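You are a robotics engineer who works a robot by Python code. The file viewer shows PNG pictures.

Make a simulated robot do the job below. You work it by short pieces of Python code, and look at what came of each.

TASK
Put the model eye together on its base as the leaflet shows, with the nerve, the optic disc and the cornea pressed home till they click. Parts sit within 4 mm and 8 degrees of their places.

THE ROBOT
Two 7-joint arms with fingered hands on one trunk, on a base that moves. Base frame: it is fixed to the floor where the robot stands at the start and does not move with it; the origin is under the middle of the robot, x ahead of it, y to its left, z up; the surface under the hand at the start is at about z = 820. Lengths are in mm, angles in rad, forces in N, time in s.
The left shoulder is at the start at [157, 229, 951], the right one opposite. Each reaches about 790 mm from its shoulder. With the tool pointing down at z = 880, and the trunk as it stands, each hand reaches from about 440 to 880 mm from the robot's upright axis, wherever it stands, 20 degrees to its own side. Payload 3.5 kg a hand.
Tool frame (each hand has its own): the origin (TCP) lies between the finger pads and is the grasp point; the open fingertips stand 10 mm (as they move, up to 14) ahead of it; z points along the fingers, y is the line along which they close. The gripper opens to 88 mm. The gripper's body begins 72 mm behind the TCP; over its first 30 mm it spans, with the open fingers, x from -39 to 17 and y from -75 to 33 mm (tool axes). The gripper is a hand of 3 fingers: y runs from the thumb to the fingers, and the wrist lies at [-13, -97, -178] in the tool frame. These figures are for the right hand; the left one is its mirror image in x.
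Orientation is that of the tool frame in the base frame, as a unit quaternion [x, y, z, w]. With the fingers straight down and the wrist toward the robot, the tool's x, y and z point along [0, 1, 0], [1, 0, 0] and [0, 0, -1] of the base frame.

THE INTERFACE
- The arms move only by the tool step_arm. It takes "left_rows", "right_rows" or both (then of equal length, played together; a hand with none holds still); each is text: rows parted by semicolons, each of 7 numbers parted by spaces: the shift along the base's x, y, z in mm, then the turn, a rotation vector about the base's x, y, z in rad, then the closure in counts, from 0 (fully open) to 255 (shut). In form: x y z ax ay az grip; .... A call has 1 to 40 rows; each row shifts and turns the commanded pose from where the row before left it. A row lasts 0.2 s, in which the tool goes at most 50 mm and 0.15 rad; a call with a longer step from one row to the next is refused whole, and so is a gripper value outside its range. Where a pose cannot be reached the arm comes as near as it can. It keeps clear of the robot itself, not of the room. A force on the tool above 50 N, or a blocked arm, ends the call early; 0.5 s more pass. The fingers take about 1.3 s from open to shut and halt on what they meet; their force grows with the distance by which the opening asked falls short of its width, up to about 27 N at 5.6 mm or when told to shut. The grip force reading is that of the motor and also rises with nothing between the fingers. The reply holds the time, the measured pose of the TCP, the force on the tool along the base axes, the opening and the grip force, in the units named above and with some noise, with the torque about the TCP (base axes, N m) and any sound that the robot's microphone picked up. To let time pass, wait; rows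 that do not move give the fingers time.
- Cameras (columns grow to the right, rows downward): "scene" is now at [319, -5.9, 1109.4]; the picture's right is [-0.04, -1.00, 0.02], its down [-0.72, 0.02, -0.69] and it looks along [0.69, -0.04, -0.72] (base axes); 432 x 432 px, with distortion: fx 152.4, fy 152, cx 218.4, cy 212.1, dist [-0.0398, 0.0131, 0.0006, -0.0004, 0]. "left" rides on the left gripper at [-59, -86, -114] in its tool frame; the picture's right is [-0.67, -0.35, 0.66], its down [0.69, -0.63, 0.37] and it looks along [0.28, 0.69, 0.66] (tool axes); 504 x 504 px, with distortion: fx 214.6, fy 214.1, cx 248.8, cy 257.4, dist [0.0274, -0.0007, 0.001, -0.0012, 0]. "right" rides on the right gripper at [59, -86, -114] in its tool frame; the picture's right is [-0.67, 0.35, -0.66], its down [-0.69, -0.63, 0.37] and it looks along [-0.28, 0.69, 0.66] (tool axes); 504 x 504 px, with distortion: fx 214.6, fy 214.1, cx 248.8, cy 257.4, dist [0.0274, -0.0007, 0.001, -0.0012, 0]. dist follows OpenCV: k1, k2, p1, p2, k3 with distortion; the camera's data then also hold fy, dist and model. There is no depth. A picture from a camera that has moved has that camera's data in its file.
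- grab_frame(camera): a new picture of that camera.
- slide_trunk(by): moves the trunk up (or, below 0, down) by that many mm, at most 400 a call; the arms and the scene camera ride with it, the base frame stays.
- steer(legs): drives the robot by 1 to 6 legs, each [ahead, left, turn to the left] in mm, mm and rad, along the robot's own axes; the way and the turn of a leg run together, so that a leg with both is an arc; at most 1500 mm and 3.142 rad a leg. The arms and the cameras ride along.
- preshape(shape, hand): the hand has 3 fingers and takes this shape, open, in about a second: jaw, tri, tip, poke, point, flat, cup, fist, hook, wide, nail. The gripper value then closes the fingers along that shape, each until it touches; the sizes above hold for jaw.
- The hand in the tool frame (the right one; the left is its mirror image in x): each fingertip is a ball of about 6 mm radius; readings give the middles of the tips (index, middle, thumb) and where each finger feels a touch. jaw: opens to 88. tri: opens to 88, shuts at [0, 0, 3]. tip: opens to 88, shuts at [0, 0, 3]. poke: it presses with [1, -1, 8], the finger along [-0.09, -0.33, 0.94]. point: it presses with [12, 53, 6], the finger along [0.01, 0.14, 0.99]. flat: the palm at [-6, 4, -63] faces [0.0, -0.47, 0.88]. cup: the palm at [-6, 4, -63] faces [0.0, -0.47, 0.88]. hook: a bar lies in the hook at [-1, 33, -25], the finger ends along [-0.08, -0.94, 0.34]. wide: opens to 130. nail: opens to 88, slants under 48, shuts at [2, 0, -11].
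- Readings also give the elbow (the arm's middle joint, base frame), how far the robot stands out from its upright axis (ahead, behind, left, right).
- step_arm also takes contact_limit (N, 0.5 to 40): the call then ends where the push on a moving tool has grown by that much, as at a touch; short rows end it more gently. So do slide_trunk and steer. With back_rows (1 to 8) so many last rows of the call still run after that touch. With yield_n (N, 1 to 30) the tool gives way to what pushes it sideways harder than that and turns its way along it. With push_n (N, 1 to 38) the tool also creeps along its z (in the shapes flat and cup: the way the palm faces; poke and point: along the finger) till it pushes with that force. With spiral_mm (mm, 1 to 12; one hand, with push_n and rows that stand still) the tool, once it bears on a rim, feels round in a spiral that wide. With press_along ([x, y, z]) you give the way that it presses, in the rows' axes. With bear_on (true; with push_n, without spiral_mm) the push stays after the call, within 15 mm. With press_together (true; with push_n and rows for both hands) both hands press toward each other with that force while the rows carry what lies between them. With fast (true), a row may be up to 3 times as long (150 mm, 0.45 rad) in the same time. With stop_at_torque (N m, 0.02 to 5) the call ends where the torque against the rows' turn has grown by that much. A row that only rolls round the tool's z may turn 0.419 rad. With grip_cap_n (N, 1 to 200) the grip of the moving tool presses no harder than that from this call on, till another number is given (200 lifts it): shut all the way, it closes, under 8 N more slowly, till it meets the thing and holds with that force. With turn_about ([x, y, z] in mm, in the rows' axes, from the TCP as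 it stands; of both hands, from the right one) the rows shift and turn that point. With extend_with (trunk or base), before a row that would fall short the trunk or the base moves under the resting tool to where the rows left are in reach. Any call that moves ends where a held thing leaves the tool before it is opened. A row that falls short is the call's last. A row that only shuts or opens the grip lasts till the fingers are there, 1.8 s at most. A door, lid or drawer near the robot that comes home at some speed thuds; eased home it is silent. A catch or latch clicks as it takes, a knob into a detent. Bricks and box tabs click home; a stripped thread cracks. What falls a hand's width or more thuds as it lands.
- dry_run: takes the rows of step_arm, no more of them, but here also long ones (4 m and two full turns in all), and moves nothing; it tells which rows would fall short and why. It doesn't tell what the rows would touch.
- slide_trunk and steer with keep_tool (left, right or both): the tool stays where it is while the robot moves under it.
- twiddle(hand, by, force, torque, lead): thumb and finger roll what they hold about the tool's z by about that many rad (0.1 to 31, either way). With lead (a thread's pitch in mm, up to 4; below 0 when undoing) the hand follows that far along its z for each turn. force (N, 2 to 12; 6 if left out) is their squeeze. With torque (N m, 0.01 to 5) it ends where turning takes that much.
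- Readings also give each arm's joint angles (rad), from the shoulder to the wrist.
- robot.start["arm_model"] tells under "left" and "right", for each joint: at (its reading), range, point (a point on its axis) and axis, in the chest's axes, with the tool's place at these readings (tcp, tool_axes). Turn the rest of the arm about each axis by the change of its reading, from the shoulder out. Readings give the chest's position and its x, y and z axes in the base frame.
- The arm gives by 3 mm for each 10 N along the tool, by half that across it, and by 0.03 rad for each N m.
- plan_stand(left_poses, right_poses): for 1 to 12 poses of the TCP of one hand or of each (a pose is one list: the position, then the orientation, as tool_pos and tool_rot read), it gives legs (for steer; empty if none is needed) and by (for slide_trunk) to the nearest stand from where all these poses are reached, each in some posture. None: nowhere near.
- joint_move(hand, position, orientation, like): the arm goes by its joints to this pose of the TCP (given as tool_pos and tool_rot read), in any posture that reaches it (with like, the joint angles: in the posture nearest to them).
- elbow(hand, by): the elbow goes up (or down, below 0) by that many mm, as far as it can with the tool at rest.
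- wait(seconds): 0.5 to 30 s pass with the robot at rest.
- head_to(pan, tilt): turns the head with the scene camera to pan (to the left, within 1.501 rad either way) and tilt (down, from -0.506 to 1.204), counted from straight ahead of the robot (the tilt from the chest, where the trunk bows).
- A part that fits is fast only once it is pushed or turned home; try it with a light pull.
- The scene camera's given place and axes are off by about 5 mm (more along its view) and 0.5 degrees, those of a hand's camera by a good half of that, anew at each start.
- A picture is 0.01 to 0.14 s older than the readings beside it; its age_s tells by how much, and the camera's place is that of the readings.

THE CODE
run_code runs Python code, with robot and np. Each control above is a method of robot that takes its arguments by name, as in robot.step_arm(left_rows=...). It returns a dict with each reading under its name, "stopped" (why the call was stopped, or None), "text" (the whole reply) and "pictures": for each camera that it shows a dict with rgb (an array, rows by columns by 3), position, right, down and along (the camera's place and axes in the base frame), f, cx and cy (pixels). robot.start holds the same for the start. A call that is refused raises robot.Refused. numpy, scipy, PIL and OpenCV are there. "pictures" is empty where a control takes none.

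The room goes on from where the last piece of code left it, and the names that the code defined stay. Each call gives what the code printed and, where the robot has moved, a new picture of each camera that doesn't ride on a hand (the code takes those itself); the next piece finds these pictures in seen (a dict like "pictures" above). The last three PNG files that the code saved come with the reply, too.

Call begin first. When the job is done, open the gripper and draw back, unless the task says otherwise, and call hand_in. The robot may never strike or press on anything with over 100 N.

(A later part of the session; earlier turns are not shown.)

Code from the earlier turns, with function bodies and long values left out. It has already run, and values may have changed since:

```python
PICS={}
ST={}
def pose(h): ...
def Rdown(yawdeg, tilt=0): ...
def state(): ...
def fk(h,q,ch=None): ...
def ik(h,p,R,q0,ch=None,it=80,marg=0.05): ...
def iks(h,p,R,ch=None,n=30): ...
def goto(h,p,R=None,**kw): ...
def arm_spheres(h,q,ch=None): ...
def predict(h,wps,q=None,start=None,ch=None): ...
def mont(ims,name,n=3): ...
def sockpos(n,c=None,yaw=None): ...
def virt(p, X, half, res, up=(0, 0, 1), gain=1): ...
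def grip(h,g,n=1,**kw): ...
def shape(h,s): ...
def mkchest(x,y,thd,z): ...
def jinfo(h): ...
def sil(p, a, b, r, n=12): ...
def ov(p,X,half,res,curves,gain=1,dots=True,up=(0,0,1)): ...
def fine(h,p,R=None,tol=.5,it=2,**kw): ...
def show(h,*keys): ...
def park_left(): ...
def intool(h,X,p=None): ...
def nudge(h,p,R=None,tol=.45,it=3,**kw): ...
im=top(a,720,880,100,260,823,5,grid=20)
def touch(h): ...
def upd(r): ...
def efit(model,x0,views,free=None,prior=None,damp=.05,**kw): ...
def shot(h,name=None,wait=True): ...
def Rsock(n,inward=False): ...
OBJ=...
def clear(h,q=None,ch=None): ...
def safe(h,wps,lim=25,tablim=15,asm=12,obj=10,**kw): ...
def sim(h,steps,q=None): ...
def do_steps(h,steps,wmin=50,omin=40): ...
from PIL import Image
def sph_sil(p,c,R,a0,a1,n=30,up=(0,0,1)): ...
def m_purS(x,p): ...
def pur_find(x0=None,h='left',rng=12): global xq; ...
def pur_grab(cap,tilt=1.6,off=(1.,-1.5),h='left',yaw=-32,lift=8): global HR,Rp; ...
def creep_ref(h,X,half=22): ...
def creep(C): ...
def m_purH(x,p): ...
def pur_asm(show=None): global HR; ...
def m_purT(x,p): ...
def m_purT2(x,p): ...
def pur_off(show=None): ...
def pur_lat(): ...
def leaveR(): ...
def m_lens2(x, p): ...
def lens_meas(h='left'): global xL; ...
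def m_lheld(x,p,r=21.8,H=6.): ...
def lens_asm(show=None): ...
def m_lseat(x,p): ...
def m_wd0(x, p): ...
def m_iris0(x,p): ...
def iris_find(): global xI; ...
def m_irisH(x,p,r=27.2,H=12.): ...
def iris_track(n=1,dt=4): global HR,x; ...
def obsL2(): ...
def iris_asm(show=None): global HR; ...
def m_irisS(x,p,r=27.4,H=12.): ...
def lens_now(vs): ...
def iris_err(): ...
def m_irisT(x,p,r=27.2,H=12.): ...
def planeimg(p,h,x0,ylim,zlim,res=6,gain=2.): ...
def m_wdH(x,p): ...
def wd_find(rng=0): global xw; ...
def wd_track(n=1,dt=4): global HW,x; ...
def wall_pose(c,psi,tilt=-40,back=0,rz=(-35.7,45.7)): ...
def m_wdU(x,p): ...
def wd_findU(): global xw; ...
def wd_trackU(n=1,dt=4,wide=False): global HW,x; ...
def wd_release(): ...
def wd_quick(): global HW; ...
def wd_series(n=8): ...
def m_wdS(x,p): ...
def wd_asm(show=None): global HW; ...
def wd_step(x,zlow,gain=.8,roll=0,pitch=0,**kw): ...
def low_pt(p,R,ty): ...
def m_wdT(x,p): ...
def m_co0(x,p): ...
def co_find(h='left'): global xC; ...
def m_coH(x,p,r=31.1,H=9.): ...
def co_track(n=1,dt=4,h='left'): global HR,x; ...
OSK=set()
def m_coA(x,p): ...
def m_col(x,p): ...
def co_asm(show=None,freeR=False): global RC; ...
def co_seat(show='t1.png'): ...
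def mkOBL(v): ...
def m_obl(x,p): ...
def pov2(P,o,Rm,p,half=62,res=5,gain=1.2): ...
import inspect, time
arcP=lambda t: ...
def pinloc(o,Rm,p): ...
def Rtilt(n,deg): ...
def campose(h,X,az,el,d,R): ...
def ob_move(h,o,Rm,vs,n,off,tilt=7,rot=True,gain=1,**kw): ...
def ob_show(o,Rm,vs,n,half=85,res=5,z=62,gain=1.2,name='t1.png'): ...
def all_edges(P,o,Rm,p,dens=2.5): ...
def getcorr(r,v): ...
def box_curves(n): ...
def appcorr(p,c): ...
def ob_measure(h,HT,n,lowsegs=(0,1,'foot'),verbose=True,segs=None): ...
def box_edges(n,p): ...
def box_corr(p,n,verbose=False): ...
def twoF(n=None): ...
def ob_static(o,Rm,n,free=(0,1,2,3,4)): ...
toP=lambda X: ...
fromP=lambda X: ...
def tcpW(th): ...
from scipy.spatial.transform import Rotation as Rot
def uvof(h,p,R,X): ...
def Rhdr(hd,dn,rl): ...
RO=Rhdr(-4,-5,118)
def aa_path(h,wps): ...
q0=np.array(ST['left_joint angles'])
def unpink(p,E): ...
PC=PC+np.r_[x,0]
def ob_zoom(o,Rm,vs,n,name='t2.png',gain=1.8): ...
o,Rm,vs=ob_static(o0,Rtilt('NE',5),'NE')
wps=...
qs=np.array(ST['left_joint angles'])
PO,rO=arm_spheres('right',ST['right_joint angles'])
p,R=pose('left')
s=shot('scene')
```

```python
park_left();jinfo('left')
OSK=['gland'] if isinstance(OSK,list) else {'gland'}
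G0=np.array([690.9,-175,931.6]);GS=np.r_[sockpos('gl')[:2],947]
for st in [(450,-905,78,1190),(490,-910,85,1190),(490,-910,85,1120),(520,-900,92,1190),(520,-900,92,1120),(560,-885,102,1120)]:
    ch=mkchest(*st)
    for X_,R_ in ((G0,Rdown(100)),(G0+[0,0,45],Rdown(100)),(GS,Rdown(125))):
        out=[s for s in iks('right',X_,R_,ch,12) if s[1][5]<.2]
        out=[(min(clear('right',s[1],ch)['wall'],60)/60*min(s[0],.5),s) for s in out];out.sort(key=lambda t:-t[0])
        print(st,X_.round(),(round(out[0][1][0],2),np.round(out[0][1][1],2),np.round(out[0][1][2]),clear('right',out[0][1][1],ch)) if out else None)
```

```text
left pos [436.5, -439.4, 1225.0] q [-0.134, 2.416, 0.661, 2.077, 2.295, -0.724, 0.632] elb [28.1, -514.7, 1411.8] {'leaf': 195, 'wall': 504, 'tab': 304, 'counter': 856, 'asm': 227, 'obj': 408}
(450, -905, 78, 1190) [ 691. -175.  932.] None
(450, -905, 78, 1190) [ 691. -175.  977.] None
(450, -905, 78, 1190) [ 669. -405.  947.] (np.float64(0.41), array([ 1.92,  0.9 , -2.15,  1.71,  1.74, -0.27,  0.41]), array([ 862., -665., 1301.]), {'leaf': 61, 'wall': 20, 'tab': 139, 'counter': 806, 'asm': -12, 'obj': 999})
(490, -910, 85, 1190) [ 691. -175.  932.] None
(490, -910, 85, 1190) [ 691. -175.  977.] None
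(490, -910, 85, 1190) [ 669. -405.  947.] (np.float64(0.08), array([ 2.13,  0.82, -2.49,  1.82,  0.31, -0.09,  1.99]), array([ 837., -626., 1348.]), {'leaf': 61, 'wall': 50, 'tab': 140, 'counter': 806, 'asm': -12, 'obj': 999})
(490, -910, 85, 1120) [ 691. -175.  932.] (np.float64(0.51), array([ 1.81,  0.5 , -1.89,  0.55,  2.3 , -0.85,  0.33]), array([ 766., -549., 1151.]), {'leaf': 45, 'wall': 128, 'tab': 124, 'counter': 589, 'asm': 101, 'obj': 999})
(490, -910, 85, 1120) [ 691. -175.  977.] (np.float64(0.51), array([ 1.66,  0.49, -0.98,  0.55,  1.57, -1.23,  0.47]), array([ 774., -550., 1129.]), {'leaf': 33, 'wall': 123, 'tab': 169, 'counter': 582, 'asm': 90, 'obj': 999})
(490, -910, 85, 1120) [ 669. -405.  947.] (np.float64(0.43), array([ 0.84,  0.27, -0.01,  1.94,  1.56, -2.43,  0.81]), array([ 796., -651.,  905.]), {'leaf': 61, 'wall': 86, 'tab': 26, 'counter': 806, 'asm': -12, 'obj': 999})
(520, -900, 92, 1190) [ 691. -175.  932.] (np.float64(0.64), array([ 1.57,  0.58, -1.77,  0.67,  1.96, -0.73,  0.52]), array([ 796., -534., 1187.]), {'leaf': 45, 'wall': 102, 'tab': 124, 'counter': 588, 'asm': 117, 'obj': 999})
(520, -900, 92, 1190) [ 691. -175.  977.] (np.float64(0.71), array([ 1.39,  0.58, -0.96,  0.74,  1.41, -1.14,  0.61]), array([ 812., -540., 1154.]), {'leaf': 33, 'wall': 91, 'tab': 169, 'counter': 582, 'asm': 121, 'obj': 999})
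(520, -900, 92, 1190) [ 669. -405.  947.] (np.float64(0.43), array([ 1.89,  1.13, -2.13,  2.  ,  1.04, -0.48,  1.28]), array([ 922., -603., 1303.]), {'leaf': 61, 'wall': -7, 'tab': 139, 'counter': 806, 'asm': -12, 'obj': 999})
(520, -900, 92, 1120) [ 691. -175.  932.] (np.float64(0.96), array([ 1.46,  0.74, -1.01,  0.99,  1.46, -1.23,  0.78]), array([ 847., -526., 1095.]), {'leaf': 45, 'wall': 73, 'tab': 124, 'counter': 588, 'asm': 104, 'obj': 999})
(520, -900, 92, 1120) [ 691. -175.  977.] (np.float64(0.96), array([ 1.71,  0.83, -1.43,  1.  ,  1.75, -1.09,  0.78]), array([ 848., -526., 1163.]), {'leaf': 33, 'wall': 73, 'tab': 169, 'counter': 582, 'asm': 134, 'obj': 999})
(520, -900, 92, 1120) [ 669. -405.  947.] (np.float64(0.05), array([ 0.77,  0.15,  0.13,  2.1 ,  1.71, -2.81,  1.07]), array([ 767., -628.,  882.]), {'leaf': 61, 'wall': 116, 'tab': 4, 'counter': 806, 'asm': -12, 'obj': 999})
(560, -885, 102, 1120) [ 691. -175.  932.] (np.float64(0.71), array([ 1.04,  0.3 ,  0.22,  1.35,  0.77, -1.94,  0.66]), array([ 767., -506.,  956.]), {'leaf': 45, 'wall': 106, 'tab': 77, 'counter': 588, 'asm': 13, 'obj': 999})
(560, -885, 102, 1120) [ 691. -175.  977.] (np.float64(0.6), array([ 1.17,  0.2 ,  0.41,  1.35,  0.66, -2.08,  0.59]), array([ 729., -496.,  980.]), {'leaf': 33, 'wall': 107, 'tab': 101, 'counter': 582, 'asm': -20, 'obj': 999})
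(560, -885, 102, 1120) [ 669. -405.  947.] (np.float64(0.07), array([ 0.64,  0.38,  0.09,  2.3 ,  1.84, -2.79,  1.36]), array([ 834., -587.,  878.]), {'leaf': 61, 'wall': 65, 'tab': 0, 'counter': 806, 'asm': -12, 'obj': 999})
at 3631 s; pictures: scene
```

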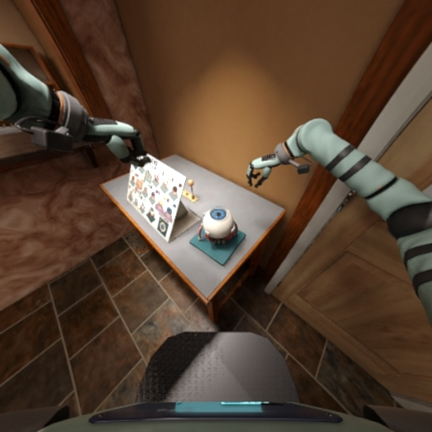

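```python
upd(robot.elbow(hand='left',by=-170));jinfo('left')
route=[('e',-50),('h',[770,-420,1070],Rdown(95,8)),('r',330,-930,55),('r',400,-925,67),('h',[750,-320,1050],Rdown(105,4)),('b',450,-905,78),('h',[730,-250,1040],Rdown(110,2)),('b',490,-910,85),('h',[715,-210,1020],Rdown(113,0)),('b',525,-898,93),('h',G0+[0,0,65],Rdown(115)),('h',G0,Rdown(115)),('h',G0+[0,0,45],Rdown(115)),('h',[715,-220,1000],Rdown(115)),('b',490,-910,85),('h',[725,-290,1000],Rdown(115)),('b',425,-905,73),('h',[705,-350,1000],Rdown(120)),('b',385,-915,65),('h',GS+[0,0,30],Rdown(128)),('h',GS,Rdown(128))]
q=sim('right',route)
```

```text
left pos [436.4, -439.6, 1225.2] q [-1.148, 2.267, 1.826, 2.056, 2.014, -1.21, 0.962] elb [31.5, -437.8, 1325.4] {'leaf': 196, 'wall': 505, 'tab': 316, 'counter': 796, 'asm': 228, 'obj': 999}
e [ 286. -875.   50. 1186.] [ 744. -519. 1087.] {'leaf': 179, 'wall': 75, 'tab': 241, 'asm': 72, 'obj': 999} err 0 [ 1.17  0.73 -0.46  1.4   2.11 -1.73 -0.06] elb [ 775. -870. 1120.]
h [ 286. -875.   50. 1186.] [ 770. -420. 1070.] {'leaf': 158, 'wall': 83, 'tab': 245, 'asm': 77, 'obj': 999} err 0.0 [ 1.32  0.54 -0.57  1.11  1.57 -1.42  0.22] elb [ 742. -805. 1135.]
r [ 330. -930.   55. 1186.] [ 771. -434. 1070.] {'leaf': 163, 'wall': 81, 'tab': 257, 'asm': 88, 'obj': 999} err 0 [ 1.32  0.54 -0.57  1.11  1.57 -1.42  0.22] elb [ 778. -819. 1135.]
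r [ 400. -925.   67. 1186.] [ 728. -348. 1070.] {'leaf': 105, 'wall': 66, 'tab': 257, 'asm': 85, 'obj': 999} err 0 [ 1.32  0.54 -0.57  1.11  1.57 -1.42  0.22] elb [ 815. -724. 1135.]
h [ 400. -925.   67. 1186.] [ 750. -320. 1050.] {'leaf': 130, 'wall': 89, 'tab': 245, 'asm': 105, 'obj': 999} err 0.0 [ 1.41  0.45 -0.6   0.82  1.5  -1.37  0.19] elb [ 787. -701. 1154.]
b [ 450. -905.   78. 1186.] [ 750. -320. 1050.] {'leaf': 130, 'wall': -2, 'tab': 242, 'asm': 105, 'obj': 999} err 0.0 [ 1.17  0.77 -0.59  1.4   1.49 -1.5   0.62] elb [ 884. -675. 1121.]
h [ 450. -905.   78. 1186.] [ 730. -250. 1040.] {'leaf': 102, 'wall': 30, 'tab': 234, 'asm': 122, 'obj': 999} err 0.0 [ 1.38  0.52 -0.6   0.84  1.49 -1.39  0.24] elb [ 809. -621. 1151.]
b [ 490. -910.   85. 1186.] [ 730. -250. 1040.] {'leaf': 102, 'wall': 38, 'tab': 234, 'asm': 133, 'obj': 999} err 0.001 [ 1.27  0.67 -0.6   1.09  1.46 -1.45  0.46] elb [ 860. -606. 1135.]
h [ 490. -910.   85. 1186.] [ 715. -210. 1020.] {'leaf': 85, 'wall': 102, 'tab': 212, 'asm': 129, 'obj': 999} err 0.001 [ 1.43  0.48 -0.6   0.6   1.46 -1.33  0.14] elb [ 794. -578. 1161.]
b [ 525. -898.   93. 1186.] [ 715. -210. 1020.] {'leaf': 85, 'wall': 51, 'tab': 213, 'asm': 131, 'obj': 999} err 0.0 [ 1.22  0.72 -0.6   1.08  1.45 -1.44  0.48] elb [ 867. -553. 1128.]
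h [ 525. -898.   93. 1186.] [ 691. -175.  997.] {'leaf': 61, 'wall': 91, 'tab': 189, 'asm': 118, 'obj': 999} err 0.0 [ 1.33  0.55 -0.6   0.72  1.41 -1.3   0.24] elb [ 812. -534. 1140.]
h [ 525. -898.   93. 1186.] [ 691. -175.  932.] {'leaf': 59, 'wall': 93, 'tab': 124, 'asm': 86, 'obj': 999} err 0.001 [ 1.27  0.49 -0.62  0.63  1.36 -1.15  0.13] elb [ 802. -539. 1114.]
h [ 525. -898.   93. 1186.] [ 691. -175.  977.] {'leaf': 58, 'wall': 92, 'tab': 169, 'asm': 108, 'obj': 999} err 0.0 [ 1.31  0.54 -0.61  0.71  1.39 -1.26  0.22] elb [ 810. -536. 1131.]
h [ 525. -898.   93. 1186.] [ 715. -220. 1000.] {'leaf': 69, 'wall': 42, 'tab': 181, 'asm': 118, 'obj': 999} err 0.001 [ 1.16  0.73 -0.58  1.14  1.45 -1.42  0.46] elb [ 875. -561. 1113.]
b [ 490. -910.   85. 1186.] [ 715. -220. 1000.] {'leaf': 81, 'wall': 47, 'tab': 193, 'asm': 118, 'obj': 999} err 0.0 [ 1.36  0.5  -0.59  0.71  1.46 -1.33  0.14] elb [ 808. -585. 1141.]
h [ 490. -910.   85. 1186.] [ 725. -290. 1000.] {'leaf': 87, 'wall': 6, 'tab': 192, 'asm': 87, 'obj': 999} err 0.0 [ 1.13  0.72 -0.59  1.29  1.49 -1.47  0.47] elb [ 884. -629. 1102.]
b [ 425. -905.   73. 1186.] [ 725. -290. 1000.] {'leaf': 103, 'wall': 15, 'tab': 193, 'asm': 87, 'obj': 999} err 0.0 [ 1.31  0.47 -0.6   0.88  1.53 -1.41  0.11] elb [ 800. -654. 1126.]
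h [ 425. -905.   73. 1186.] [ 705. -350. 1000.] {'leaf': 80, 'wall': 39, 'tab': 192, 'asm': 58, 'obj': 999} err 0.0 [ 1.15  0.61 -0.6   1.31  1.59 -1.51  0.3 ] elb [ 842. -692. 1096.]
b [ 385. -915.   65. 1186.] [ 705. -350. 1000.] {'leaf': 80, 'wall': 49, 'tab': 193, 'asm': 58, 'obj': 999} err 0.0 [ 1.32  0.41 -0.6   0.92  1.62 -1.47  0.  ] elb [ 773. -709. 1121.]
h [ 385. -915.   65. 1186.] [ 669. -405.  977.] {'leaf': 70, 'wall': 82, 'tab': 170, 'asm': -1, 'obj': 999} err 0.0 [ 1.15  0.49 -0.62  1.29  1.65 -1.53  0.1 ] elb [ 800. -744. 1080.]
h [ 385. -915.   65. 1186.] [ 669. -405.  947.] {'leaf': 60, 'wall': 87, 'tab': 140, 'asm': -11, 'obj': 999} err 0.0 [ 1.1   0.46 -0.63  1.27  1.6  -1.47  0.04] elb [ 795. -749. 1064.]
at 3633 s; pictures: scene
```

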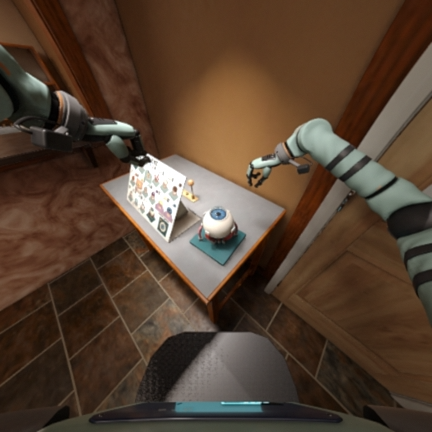

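```python
p,R=pose('left');qs=np.array(ST['left_joint angles']);qt,e,_=ik('left',p,R,[1.2,1.5,-.35,2.1,2.1,-1.4,.8],None,it=60,marg=.1);print(qt,e)
cs=[clear('left',qs+(qt-qs)*s) for s in np.linspace(0,1,9)];print(min(c['leaf'] for c in cs),min(c['asm'] for c in cs))
if min(c['leaf'] for c in cs)>100:
    try: r=upd(robot.joint_move(hand='left',position=[float(x) for x in p],orientation=[float(x) for x in R.as_quat()],like=[float(x) for x in qt]))
    except robot.Refused as e: print('refused',e)
jinfo('left')
route=[('e',-50),('h',[770,-420,1070],Rdown(95,8)),('r',330,-930,55),('r',400,-925,67),('h',[745,-315,1050],Rdown(100,4)),('r',425,-920,71),('h',[735,-275,1040],Rdown(106,3)),('b',455,-915,77),('h',[725,-245,1030],Rdown(110,2)),('b',480,-912,83),('h',[712,-215,1020],Rdown(113,0)),('b',505,-905,88),('h',[700,-190,1005],Rdown(115)),('b',522,-899,92.5),('h',G0+[0,0,65],Rdown(115))]
q=sim('right',route)
```

```text
[ 1.457  1.385 -0.624  2.178  2.027 -1.584  1.182] 5.969454471745223e-06
191 225
left pos [437.5, -440.7, 1225.7] q [1.45, 1.391, -0.621, 2.196, 2.028, -1.583, 1.192] elb [63.2, -390.6, 1269.1] {'leaf': 196, 'wall': 504, 'tab': 323, 'counter': 734, 'asm': 227, 'obj': 999}
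e [ 286. -875.   50. 1190.] [ 744. -518. 1087.] {'leaf': 179, 'wall': 76, 'tab': 245, 'asm': 74, 'obj': 999} err 0 [ 1.17  0.73 -0.46  1.4   2.11 -1.72 -0.06] elb [ 774. -871. 1123.]
h [ 286. -875.   50. 1190.] [ 770. -420. 1070.] {'leaf': 158, 'wall': 83, 'tab': 247, 'asm': 77, 'obj': 999} err 0.0 [ 1.31  0.53 -0.57  1.1   1.57 -1.41  0.21] elb [ 741. -805. 1138.]
r [ 330. -930.   55. 1190.] [ 771. -434. 1070.] {'leaf': 163, 'wall': 82, 'tab': 259, 'asm': 88, 'obj': 999} err 0 [ 1.31  0.53 -0.57  1.1   1.57 -1.41  0.21] elb [ 776. -820. 1138.]
r [ 400. -925.   67. 1190.] [ 728. -348. 1070.] {'leaf': 105, 'wall': 67, 'tab': 259, 'asm': 85, 'obj': 999} err 0 [ 1.31  0.53 -0.57  1.1   1.57 -1.41  0.21] elb [ 814. -725. 1138.]
h [ 400. -925.   67. 1190.] [ 745. -315. 1050.] {'leaf': 116, 'wall': 79, 'tab': 245, 'asm': 93, 'obj': 999} err 0.001 [ 1.41  0.43 -0.63  0.83  1.42 -1.34  0.31] elb [ 782. -700. 1157.]
r [ 425. -920.   71. 1190.] [ 727. -288. 1050.] {'leaf': 106, 'wall': 91, 'tab': 245, 'asm': 102, 'obj': 999} err 0 [ 1.41  0.43 -0.63  0.83  1.42 -1.34  0.31] elb [ 791. -669. 1157.]
h [ 425. -920.   71. 1190.] [ 735. -275. 1040.] {'leaf': 106, 'wall': 114, 'tab': 234, 'asm': 122, 'obj': 999} err 0.0 [ 1.48  0.37 -0.61  0.6   1.46 -1.29  0.11] elb [ 768. -658. 1171.]
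b [ 455. -915.   77. 1190.] [ 735. -275. 1040.] {'leaf': 106, 'wall': 52, 'tab': 234, 'asm': 122, 'obj': 999} err 0.001 [ 1.32  0.55 -0.62  0.99  1.43 -1.39  0.4 ] elb [ 831. -646. 1142.]
h [ 455. -915.   77. 1190.] [ 725. -245. 1030.] {'leaf': 93, 'wall': 105, 'tab': 224, 'asm': 125, 'obj': 999} err 0.001 [ 1.45  0.41 -0.61  0.6   1.46 -1.29  0.1 ] elb [ 781. -622. 1167.]
b [ 480. -912.   83. 1190.] [ 725. -245. 1030.] {'leaf': 93, 'wall': 57, 'tab': 224, 'asm': 125, 'obj': 999} err 0.001 [ 1.3   0.58 -0.61  0.95  1.44 -1.38  0.36] elb [ 836. -610. 1140.]
h [ 480. -912.   83. 1190.] [ 712. -215. 1020.] {'leaf': 82, 'wall': 120, 'tab': 213, 'asm': 129, 'obj': 999} err 0.0 [ 1.48  0.41 -0.6   0.47  1.47 -1.28  0.04] elb [ 772. -586. 1176.]
b [ 505. -905.   88. 1190.] [ 712. -215. 1020.] {'leaf': 82, 'wall': 71, 'tab': 212, 'asm': 129, 'obj': 999} err 0.001 [ 1.32  0.58 -0.61  0.87  1.45 -1.38  0.33] elb [ 832. -572. 1143.]
h [ 505. -905.   88. 1190.] [ 700. -190. 1005.] {'leaf': 71, 'wall': 112, 'tab': 198, 'asm': 121, 'obj': 999} err 0.001 [ 1.43  0.45 -0.6   0.51  1.45 -1.26  0.07] elb [ 784. -558. 1164.]
b [ 522. -899.   92. 1190.] [ 700. -190. 1005.] {'leaf': 71, 'wall': 78, 'tab': 197, 'asm': 121, 'obj': 999} err 0.001 [ 1.29  0.6  -0.61  0.84  1.43 -1.34  0.3 ] elb [ 831. -545. 1138.]
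h [ 522. -899.   92. 1190.] [ 691. -175.  997.] {'leaf': 61, 'wall': 96, 'tab': 189, 'asm': 118, 'obj': 999} err 0.001 [ 1.35  0.53 -0.61  0.67  1.41 -1.28  0.2 ] elb [ 804. -537. 1147.]
at 3637 s; pictures: scene
```

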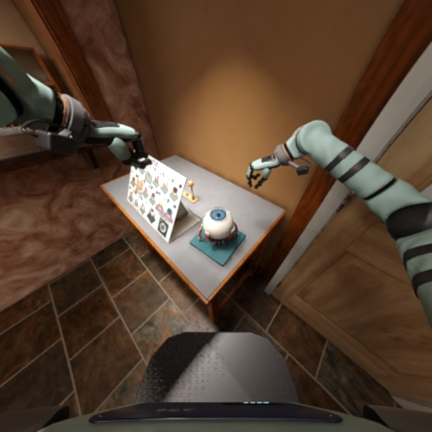

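```python
shape('right','jaw');grip('right',100)
do_steps('right',route[:7])
g1=shot('right')
do_steps('right',route[7:12]);upd(robot.head_to(pan=-.15,tilt=.65))
g2=shot('right')
mont([virt(p,[691,-175,885],85,4.5,gain=1.2)[0] for p in (g1,g2)],'t1.png',2)
```

```text
e [745.2, -520.0, 1084.8] [1.173, 0.742, -0.468, 1.403, 2.117, -1.719, -0.065] elb [778.7, -869.5, 1121.5] {'leaf': 178, 'wall': 73, 'tab': 245, 'counter': 929, 'asm': 74, 'obj': 999} other 195
h [769.6, -418.5, 1069.0] [1.307, 0.567, -0.59, 1.164, 1.588, -1.408, 0.25] elb [752.1, -808.1, 1136.0] {'leaf': 161, 'wall': 104, 'tab': 258, 'counter': 836, 'asm': 87, 'obj': 999} other 196
base [333.8, -923.2, 0.959] stopped None out [706.0, 254.0, 550.0, 391.0]
r [770.8, -433.9, 1068.8] [1.307, 0.567, -0.59, 1.166, 1.588, -1.408, 0.251] elb [786.8, -824.1, 1138.4] {'leaf': 161, 'wall': 77, 'tab': 258, 'counter': 848, 'asm': 91, 'obj': 999} other 214
base [396.1, -931.8, 1.17] stopped None out [707.0, 259.0, 550.0, 391.0]
r [725.2, -355.1, 1069.6] [1.307, 0.567, -0.59, 1.164, 1.588, -1.408, 0.25] elb [820.7, -730.5, 1136.9] {'leaf': 99, 'wall': 63, 'tab': 256, 'counter': 761, 'asm': 79, 'obj': 999} other 223
h [746.4, -316.7, 1050.1] [1.428, 0.45, -0.653, 0.845, 1.443, -1.349, 0.325] elb [783.4, -703.7, 1156.0] {'leaf': 126, 'wall': 96, 'tab': 246, 'counter': 729, 'asm': 98, 'obj': 999} other 223
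base [424.0, -917.8, 1.24] stopped None out [757.0, 253.0, 552.0, 344.0]
r [731.3, -280.4, 1051.5] [1.424, 0.452, -0.653, 0.852, 1.44, -1.344, 0.325] elb [796.8, -665.6, 1159.9] {'leaf': 107, 'wall': 86, 'tab': 247, 'counter': 690, 'asm': 115, 'obj': 999} other 220
h [732.7, -275.2, 1039.4] [1.447, 0.414, -0.639, 0.731, 1.464, -1.319, 0.201] elb [783.6, -659.0, 1162.9] {'leaf': 106, 'wall': 97, 'tab': 237, 'counter': 687, 'asm': 121, 'obj': 999} other 220
base [459.8, -911.3, 1.346] stopped None out [742.0, 260.0, 551.0, 391.0]
b [734.8, -277.2, 1039.4] [1.314, 0.576, -0.637, 1.059, 1.428, -1.407, 0.456] elb [843.6, -644.7, 1139.7] {'leaf': 105, 'wall': 43, 'tab': 234, 'counter': 687, 'asm': 119, 'obj': 999} other 231
h [726.2, -242.4, 1029.8] [1.443, 0.424, -0.614, 0.665, 1.461, -1.314, 0.159] elb [791.8, -622.2, 1161.6] {'leaf': 90, 'wall': 98, 'tab': 224, 'counter': 652, 'asm': 124, 'obj': 999} other 231
base [475.7, -918.0, 1.447] stopped None out [756.0, 252.0, 550.0, 394.0]
b [725.1, -244.4, 1030.1] [1.312, 0.585, -0.602, 0.955, 1.44, -1.391, 0.363] elb [835.7, -611.8, 1140.1] {'leaf': 92, 'wall': 59, 'tab': 227, 'counter': 653, 'asm': 126, 'obj': 999} other 256
h [711.5, -214.1, 1019.4] [1.485, 0.412, -0.588, 0.483, 1.457, -1.304, 0.059] elb [771.7, -589.5, 1170.4] {'leaf': 80, 'wall': 122, 'tab': 215, 'counter': 623, 'asm': 127, 'obj': 999} other 257
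base [505.6, -901.4, 1.538] stopped None out [754.0, 253.0, 551.0, 399.0]
b [710.9, -214.4, 1020.9] [1.295, 0.599, -0.59, 0.953, 1.433, -1.435, 0.386] elb [840.3, -569.0, 1137.8] {'leaf': 80, 'wall': 67, 'tab': 217, 'counter': 623, 'asm': 134, 'obj': 999} other 265
at 3668 s; pictures: scene, t1.png
```

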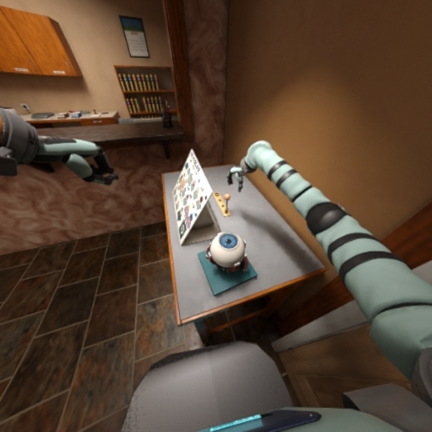

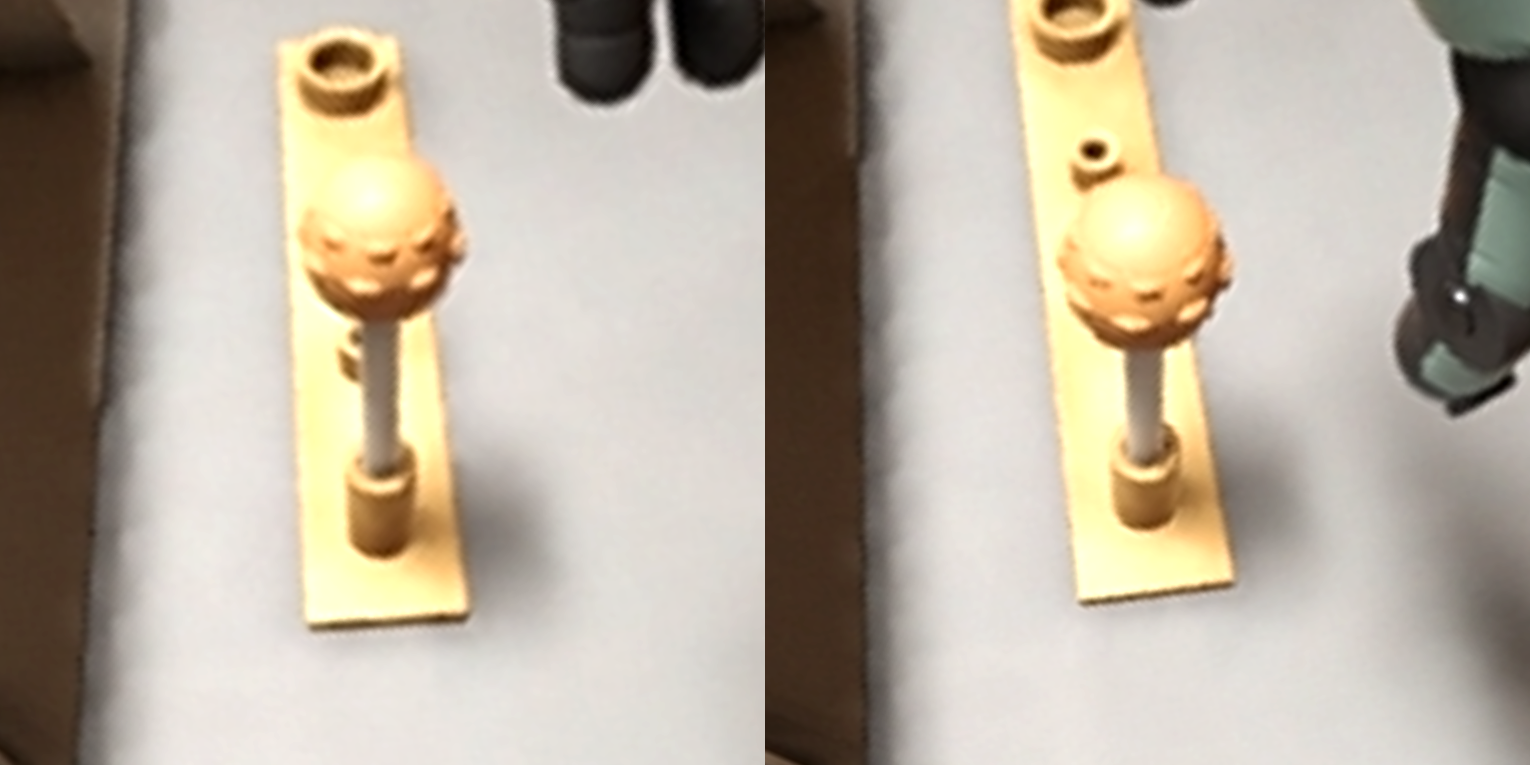

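```python
do_steps('right',route[12:14])
safe('right',[(G0+[12,-12,55],Rdown(125))],step=12);jinfo('right')
g3=shot('right')
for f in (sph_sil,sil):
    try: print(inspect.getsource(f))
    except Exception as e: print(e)
mont([ov(p,G0,30,9,[sph_sil(G0,17,p)],gain=1.1) for p in (g1,g2,g3)],'t1.png',3)
```

```text
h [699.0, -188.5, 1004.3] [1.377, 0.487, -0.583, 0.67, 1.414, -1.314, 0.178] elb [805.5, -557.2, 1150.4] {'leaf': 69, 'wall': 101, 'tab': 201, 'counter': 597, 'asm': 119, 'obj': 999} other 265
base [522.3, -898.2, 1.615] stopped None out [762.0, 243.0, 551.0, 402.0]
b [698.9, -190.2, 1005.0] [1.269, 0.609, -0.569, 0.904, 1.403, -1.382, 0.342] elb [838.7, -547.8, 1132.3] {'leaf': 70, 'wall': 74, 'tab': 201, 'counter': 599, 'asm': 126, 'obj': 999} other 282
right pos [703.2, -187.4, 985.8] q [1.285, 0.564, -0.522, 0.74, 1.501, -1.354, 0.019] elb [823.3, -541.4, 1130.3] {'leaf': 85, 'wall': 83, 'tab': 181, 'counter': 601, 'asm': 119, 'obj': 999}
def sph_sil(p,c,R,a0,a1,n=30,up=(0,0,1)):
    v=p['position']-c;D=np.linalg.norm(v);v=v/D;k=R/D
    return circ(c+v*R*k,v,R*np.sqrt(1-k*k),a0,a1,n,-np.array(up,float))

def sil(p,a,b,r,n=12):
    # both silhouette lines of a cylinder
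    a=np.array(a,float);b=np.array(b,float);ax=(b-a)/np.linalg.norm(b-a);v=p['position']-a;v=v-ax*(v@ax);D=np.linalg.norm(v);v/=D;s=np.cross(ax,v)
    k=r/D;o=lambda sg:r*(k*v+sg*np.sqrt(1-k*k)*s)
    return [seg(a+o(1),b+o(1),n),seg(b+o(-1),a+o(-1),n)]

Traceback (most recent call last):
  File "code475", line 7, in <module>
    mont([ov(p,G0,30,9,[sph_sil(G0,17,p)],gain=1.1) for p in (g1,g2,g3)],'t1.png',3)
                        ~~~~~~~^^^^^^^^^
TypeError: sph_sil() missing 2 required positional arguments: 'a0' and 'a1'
at 3673 s; pictures: scene
```

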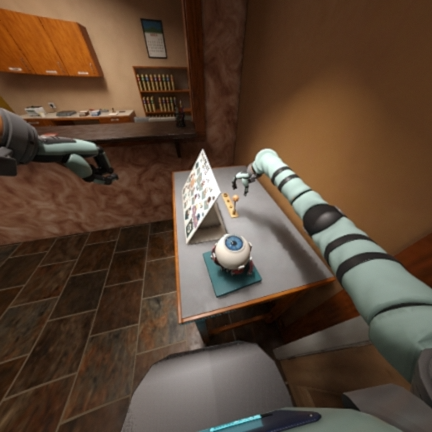

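```python
x=efit(lambda x,p:[(sph_sil(p,x[:3],x[3],0,360,48),'red',1)],np.r_[G0,16.5],[g1,g2,g3],wins=(5,3,2),gmin=3);Gc=x[:3].copy();Gr=x[3]
mont([ov(p,Gc,30,9,[sph_sil(p,Gc,Gr,0,360,48)]+sil(p,Gc-[0,0,20],Gc-[0,0,75],4),gain=1.0) for p in (g1,g2,g3)],'t1.png',3)
```

```text
fit [ 689.91 -171.41  927.94   16.59] n 133 med 0.41 sd [0.12 0.84 1.1  0.13]
at 3673 s; pictures: t1.png
```

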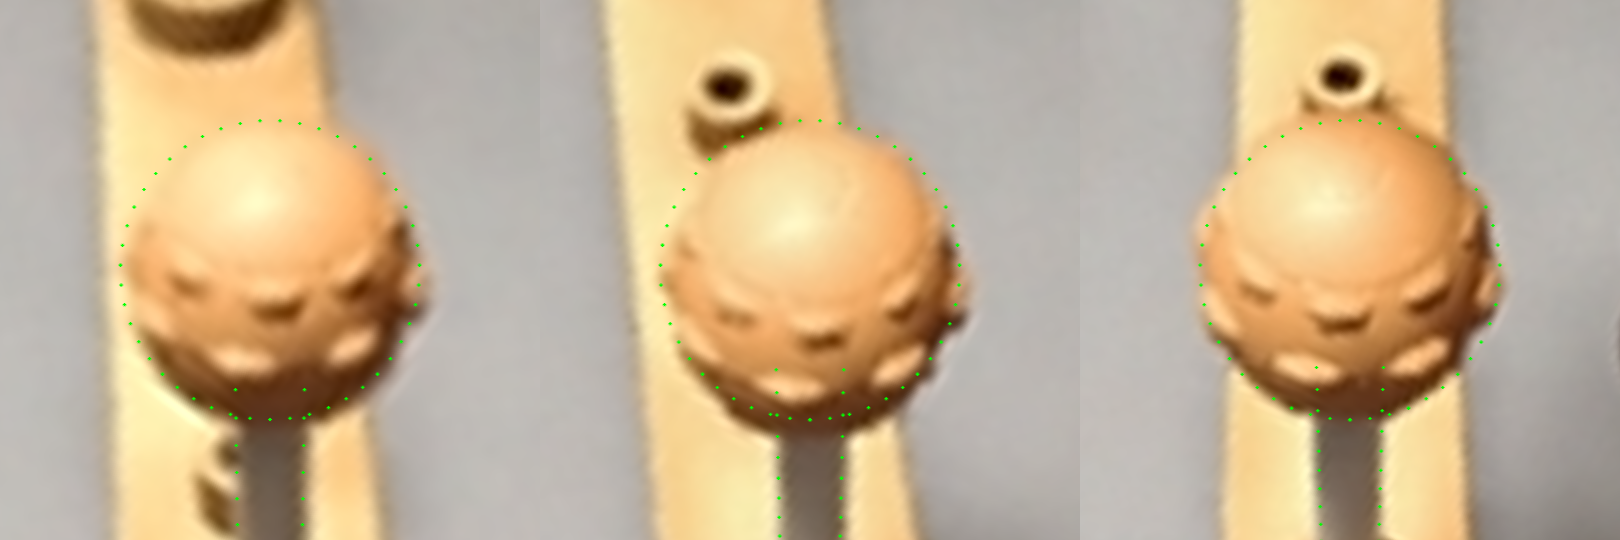

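```python
wa=[(np.array([745,-195,985.]),Rdown(150,0)),(np.array([745,-195,925.]),Rdown(155,0))]
print(predict('right',wa))
OSK=type(OSK)();OBJ['gland']=(690,-173,18,948)
safe('right',wa,step=12,obj=-15,contact_limit=3);jinfo('right');g4=shot('right')
im=[virt(p,[690,-173,885],75,5,gain=1.1)[0] for p in (g4,g3)];mont(im,'t1.png',2)
```

```text
({'leaf': 107, 'wall': 90, 'tab': 119, 'counter': 607, 'asm': 104, 'obj': 999, 'err': 0.096}, array([ 1.249,  0.482, -0.139,  0.445,  1.554, -1.607, -0.732]))
Traceback (most recent call last):
  File "code477", line 4, in <module>
    safe('right',wa,step=12,obj=-15,contact_limit=3);jinfo('right');g4=shot('right')
    ~~~~^^^^^^^^^^^^^^^^^^^^^^^^^^^^^^^^^^^^^^^^^^^^
  File "code180", line 13, in safe
    r=path(h,wps,**kw); c=clear(h)
  File "code7", line 19, in path
    if s: raise RuntimeError('dry: '+str(s))
          ^^^^^^^^^^^^^^^^^^^^^^^^^^^^^^^^^^
RuntimeError: dry: {'right hand would fall short': 'row 2, 3 (row 2: the arm is stretched; short by 10.0 mm and 0.105 rad; the last pose is in reach with the trunk moved by -200.0 mm; with extend_with the robot looks for a place from which the rows are in reach)'}
at 3673 s; pictures: scene
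```

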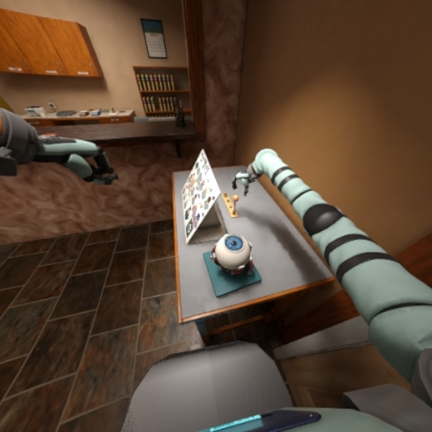

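```python
wa=[(np.array([740,-210,980.]),Rdown(130,5)),(np.array([750,-205,915.]),Rdown(130,14))]
w,q=predict('right',wa);print(w,q,fk('right',q)[2][3])
assert w['err']<.01 and w['wall']>40
safe('right',wa,step=12,obj=-15,contact_limit=3);jinfo('right');g4=shot('right')
im=[virt(p,[690,-173,885],75,5,gain=1.1)[0] for p in (g4,g3)];mont(im,'t1.png',2)
```

```text
{'leaf': 129, 'wall': 34, 'tab': 107, 'counter': 632, 'asm': 117, 'obj': -2, 'err': 0.001} [ 0.967  0.626 -0.346  0.892  1.596 -1.084 -0.408] [ 871.628 -588.208 1056.971]
Traceback (most recent call last):
  File "code478", line 3, in <module>
    assert w['err']<.01 and w['wall']>40
           ^^^^^^^^^^^^^^^^^^^^^^^^^^^^^
AssertionError
at 3673 s; pictures: none, as the robot has not moved
```

```python
wa=[(np.array([745,-200,980.]),Rdown(126,4)),(np.array([756,-195,912.]),Rdown(126,10))]
w,q=predict('right',wa);print(w,q,fk('right',q)[2][3])
assert w['err']<.01 and w['wall']>40
safe('right',wa,step=12,obj=-15,contact_limit=3);jinfo('right');g4=shot('right')
im=[virt(p,[690,-173,885],75,5,gain=1.1)[0] for p in (g4,g3)];mont(im,'t1.png',2)
```

```text
{'leaf': 133, 'wall': 46, 'tab': 108, 'counter': 624, 'asm': 122, 'obj': 5, 'err': 0.001} [ 1.036  0.614 -0.4    0.8    1.537 -1.084 -0.325] [ 861.341 -576.434 1071.151]
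right pos [753.7, -193.9, 911.4] q [1.021, 0.618, -0.391, 0.838, 1.525, -1.096, -0.3] elb [865.6, -577.0, 1067.3] {'leaf': 134, 'wall': 42, 'tab': 111, 'counter': 634, 'asm': 121, 'obj': 8}
at 3679 s; pictures: scene, t1.png
```

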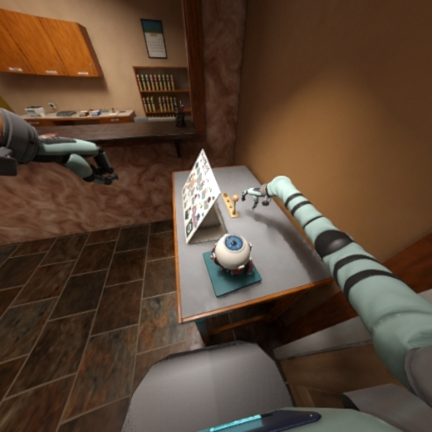

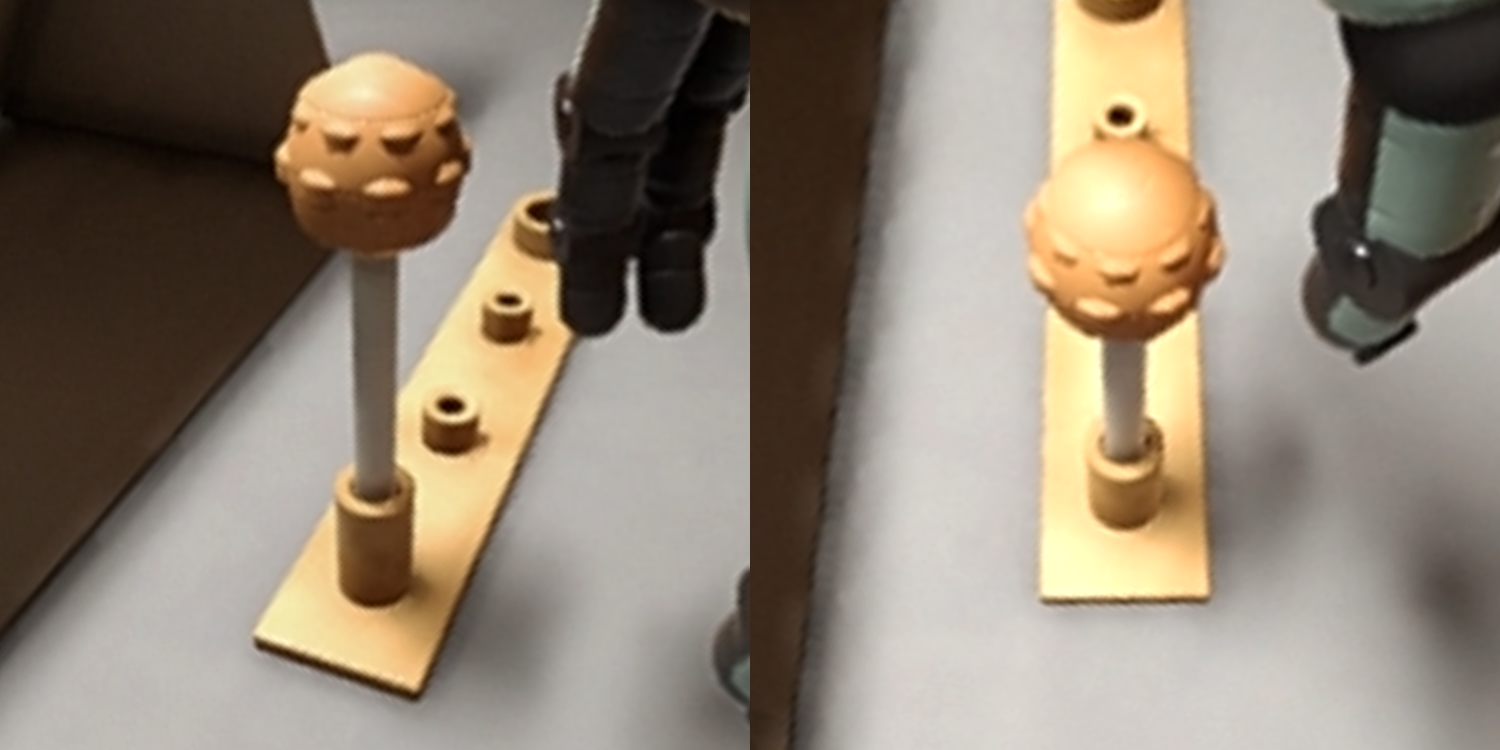

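```python
def m_stalk(x,p): 
    a=np.r_[x[:2],868];b=np.r_[x[:2]+x[2:4],905];return [(s,'red',-1) for s in sil(p,a,b,x[4],14)]
def m_stalk0(x,p): 
    a=np.r_[x[:2],868];b=np.r_[x[:2]+x[2:4],900];return [(s,'lum',0) for s in sil(p,a,b,x[4],14)]
xs=efit(m_stalk0,[690,-173,0,0,4],[g1,g2,g3,g4],wins=(4,2.5,1.5),gmin=3,prior=lambda x:x[2:4]*1.5)
ax=xs[:2]+xs[2:4]*1.5
def ring(c,z,r,n=40): t=np.linspace(0,2*np.pi,n);return np.c_[c[0]+r*np.cos(t),c[1]+r*np.sin(t),np.full(n,z)]
cur=[ring(ax,z,r) for z,r in ((928,17),(937,14.5),(917,13))]+[ring(xs[:2],853,7.5),ring(xs[:2],824,7.5),np.array([[*ax,z] for z in range(900,956,5)])]
mont([ov(p,np.r_[ax,890],70,6,cur+[c[0] for c in m_stalk0(xs,p)]) for p in (g4,g3)],'t1.png',2)
Image.fromarray(np.array(ov(g4,np.r_[ax,930],26,16,cur))).save('t2.png')
```

```text
fit [ 690.32 -173.26   -0.24   -0.03    4.25] n 116 med 0.11 sd [0.13 0.26 0.2  0.25 0.05]
at 3679 s; pictures: t1.png, t2.png
```

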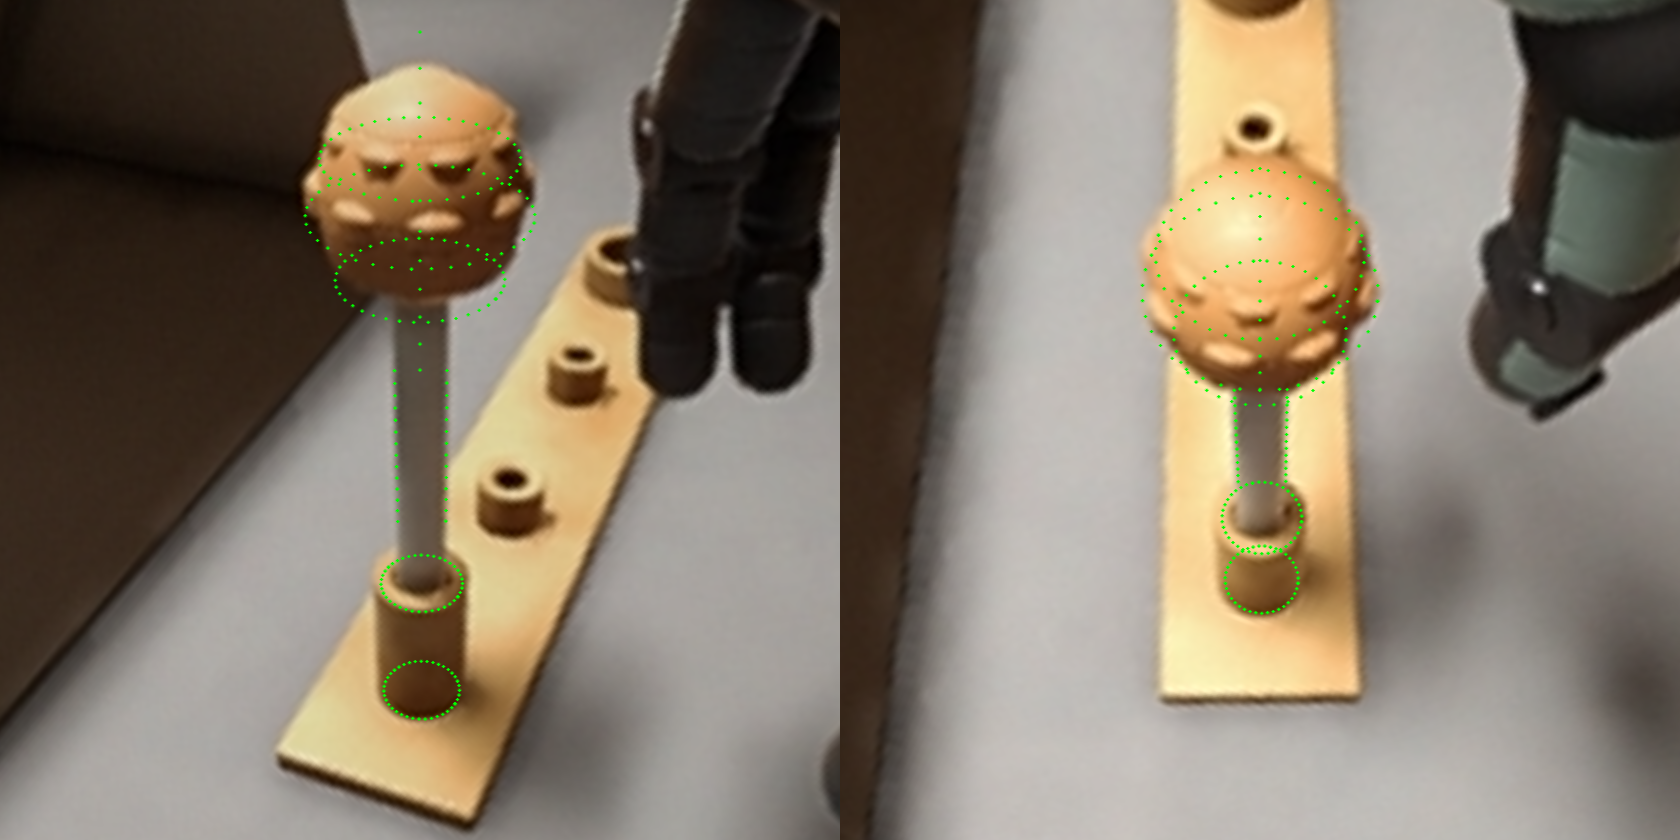

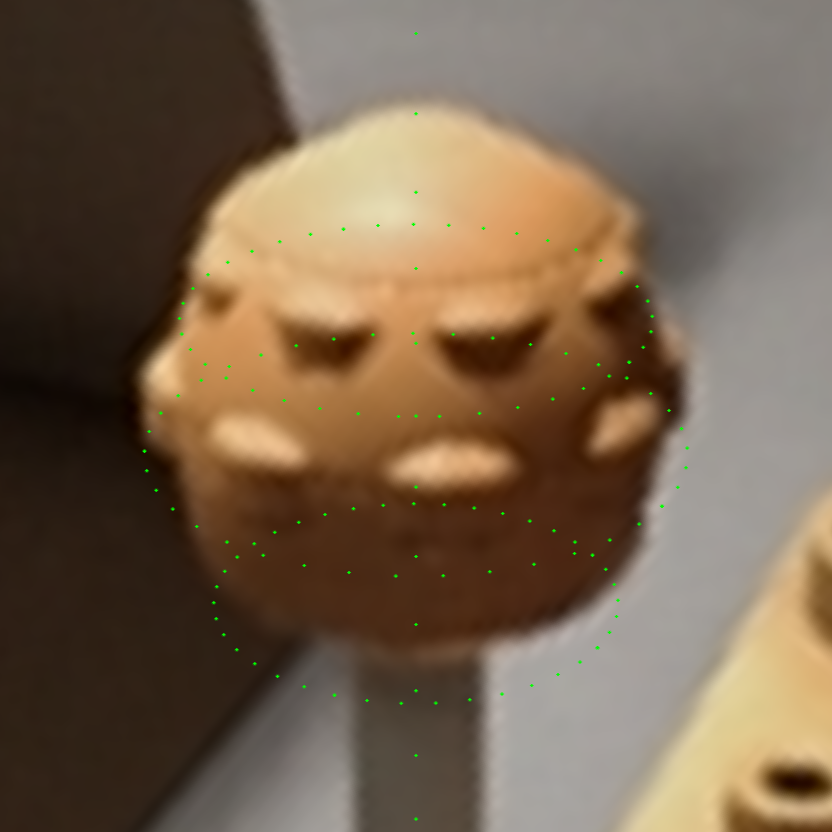

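```python
Gc=np.r_[ax,933.];Rg=Rdown(117);OSK=type(OSK)(['gland'])
pg=Gc+[0,0,1.5]-Rg.apply([-1,-.5,0])
print(predict('right',[(np.array([745,-195,985.]),Rdown(122,4)),(pg+[0,0,45],Rg),(pg,Rg)]))
safe('right',[(np.array([745,-195,985.]),Rdown(122,4)),(pg+[0,0,42],Rg)],step=12,contact_limit=3)
fine('right',pg+[0,0,22],Rg,step=5,contact_limit=2);print(intool('right',Gc))
r=goto('right',pg,Rg,step=3,contact_limit=2);nudge('right',pg,Rg,contact_limit=2);touch('right');print(intool('right',Gc));jinfo('right')
a=shot('right');Image.fromarray(np.array(ov(a,Gc-[0,0,15],55,7,[ring(ax,933,17)]+sil(a,Gc-[0,0,20],Gc-[0,0,75],4.2),gain=1.2))).save('t1.png')
```

```text
({'leaf': 60, 'wall': 46, 'tab': 127, 'counter': 580, 'asm': 82, 'obj': 999, 'err': 0.001}, array([ 1.302,  0.443, -0.557,  0.525,  1.353, -1.143,  0.015]))
[-1.48  -0.136 24.   ]
   open 54.4 gf 0.0 F [-0.4, -0.2, 0.2] tips [[5.0, 32.4, 3.4], [-9.0, 32.1, 2.4], [-0.7, -34.5, 2.9]] touch None
[-1.142  0.316  2.198]
right pos [689.1, -174.1, 935.2] q [1.278, 0.457, -0.538, 0.588, 1.333, -1.171, 0.052] elb [793.6, -540.4, 1115.5] {'leaf': 66, 'wall': 103, 'tab': 129, 'counter': 589, 'asm': 82, 'obj': 999}
at 3695 s; pictures: scene, t1.png
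```

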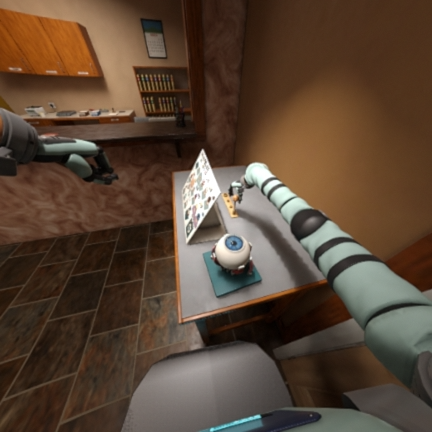

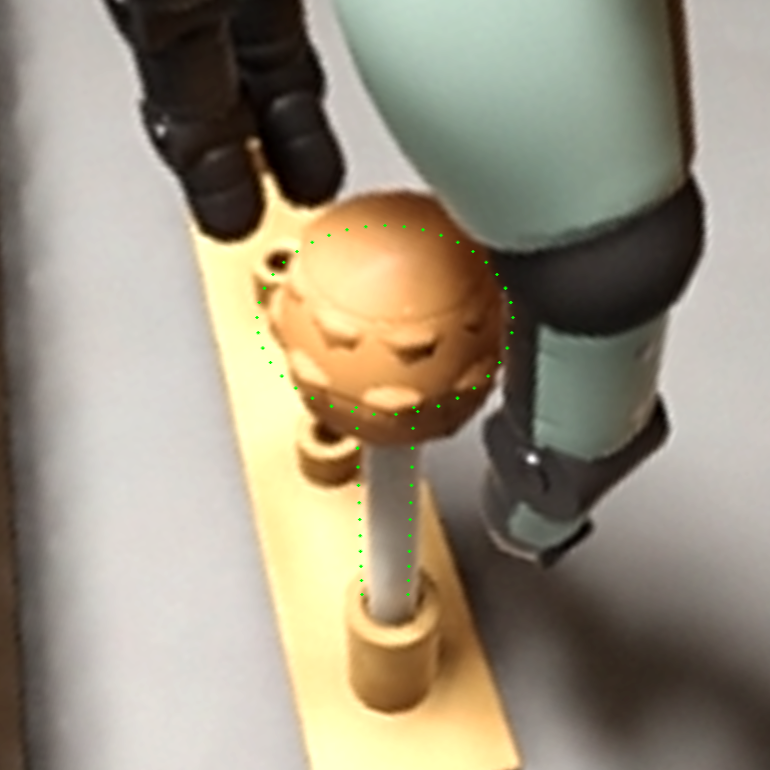

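```python
grip('right',255,n=8,grip_cap_n=4);state();touch('right');show('right')
upd(robot.wait(seconds=1.5));state();touch('right')
a=shot('right');Image.fromarray(np.array(ov(a,Gc-[0,0,25],60,7,[ring(ax,933,17)]+sil(a,Gc-[0,0,20],Gc-[0,0,75],4.2),gain=1.2))).save('t1.png')
```

```text
open 22.2 gf 3.4 F [-0.4, 0.6, 0.0] tips [[5.0, 16.5, 3.9], [-9.6, 16.1, 3.9], [0.1, -20.6, 2.9]] touch [[3.9, 11.8, 3.2], [-7.1, 12.3, 3.3], [0.3, -16.2, 1.6]]
right pos [689.1, -174.0, 935.1] F [-0.4, 0.6, 0.0] T [0.04, 0.02, -0.01] open 22.2 gf 3.4 tips [[5.0, 16.5, 3.9], [-9.6, 16.1, 3.9], [0.1, -20.6, 2.9]]
   open 22.2 gf 4.2 F [-0.4, -0.6, -0.8] tips [[5.0, 16.5, 3.9], [-9.6, 16.1, 3.9], [0.1, -20.6, 2.9]] touch [[4.3, 11.9, 2.8], [-6.3, 11.7, 3.0], [0.2, -16.9, 2.3]]
at 3701 s; pictures: scene, t1.png
```

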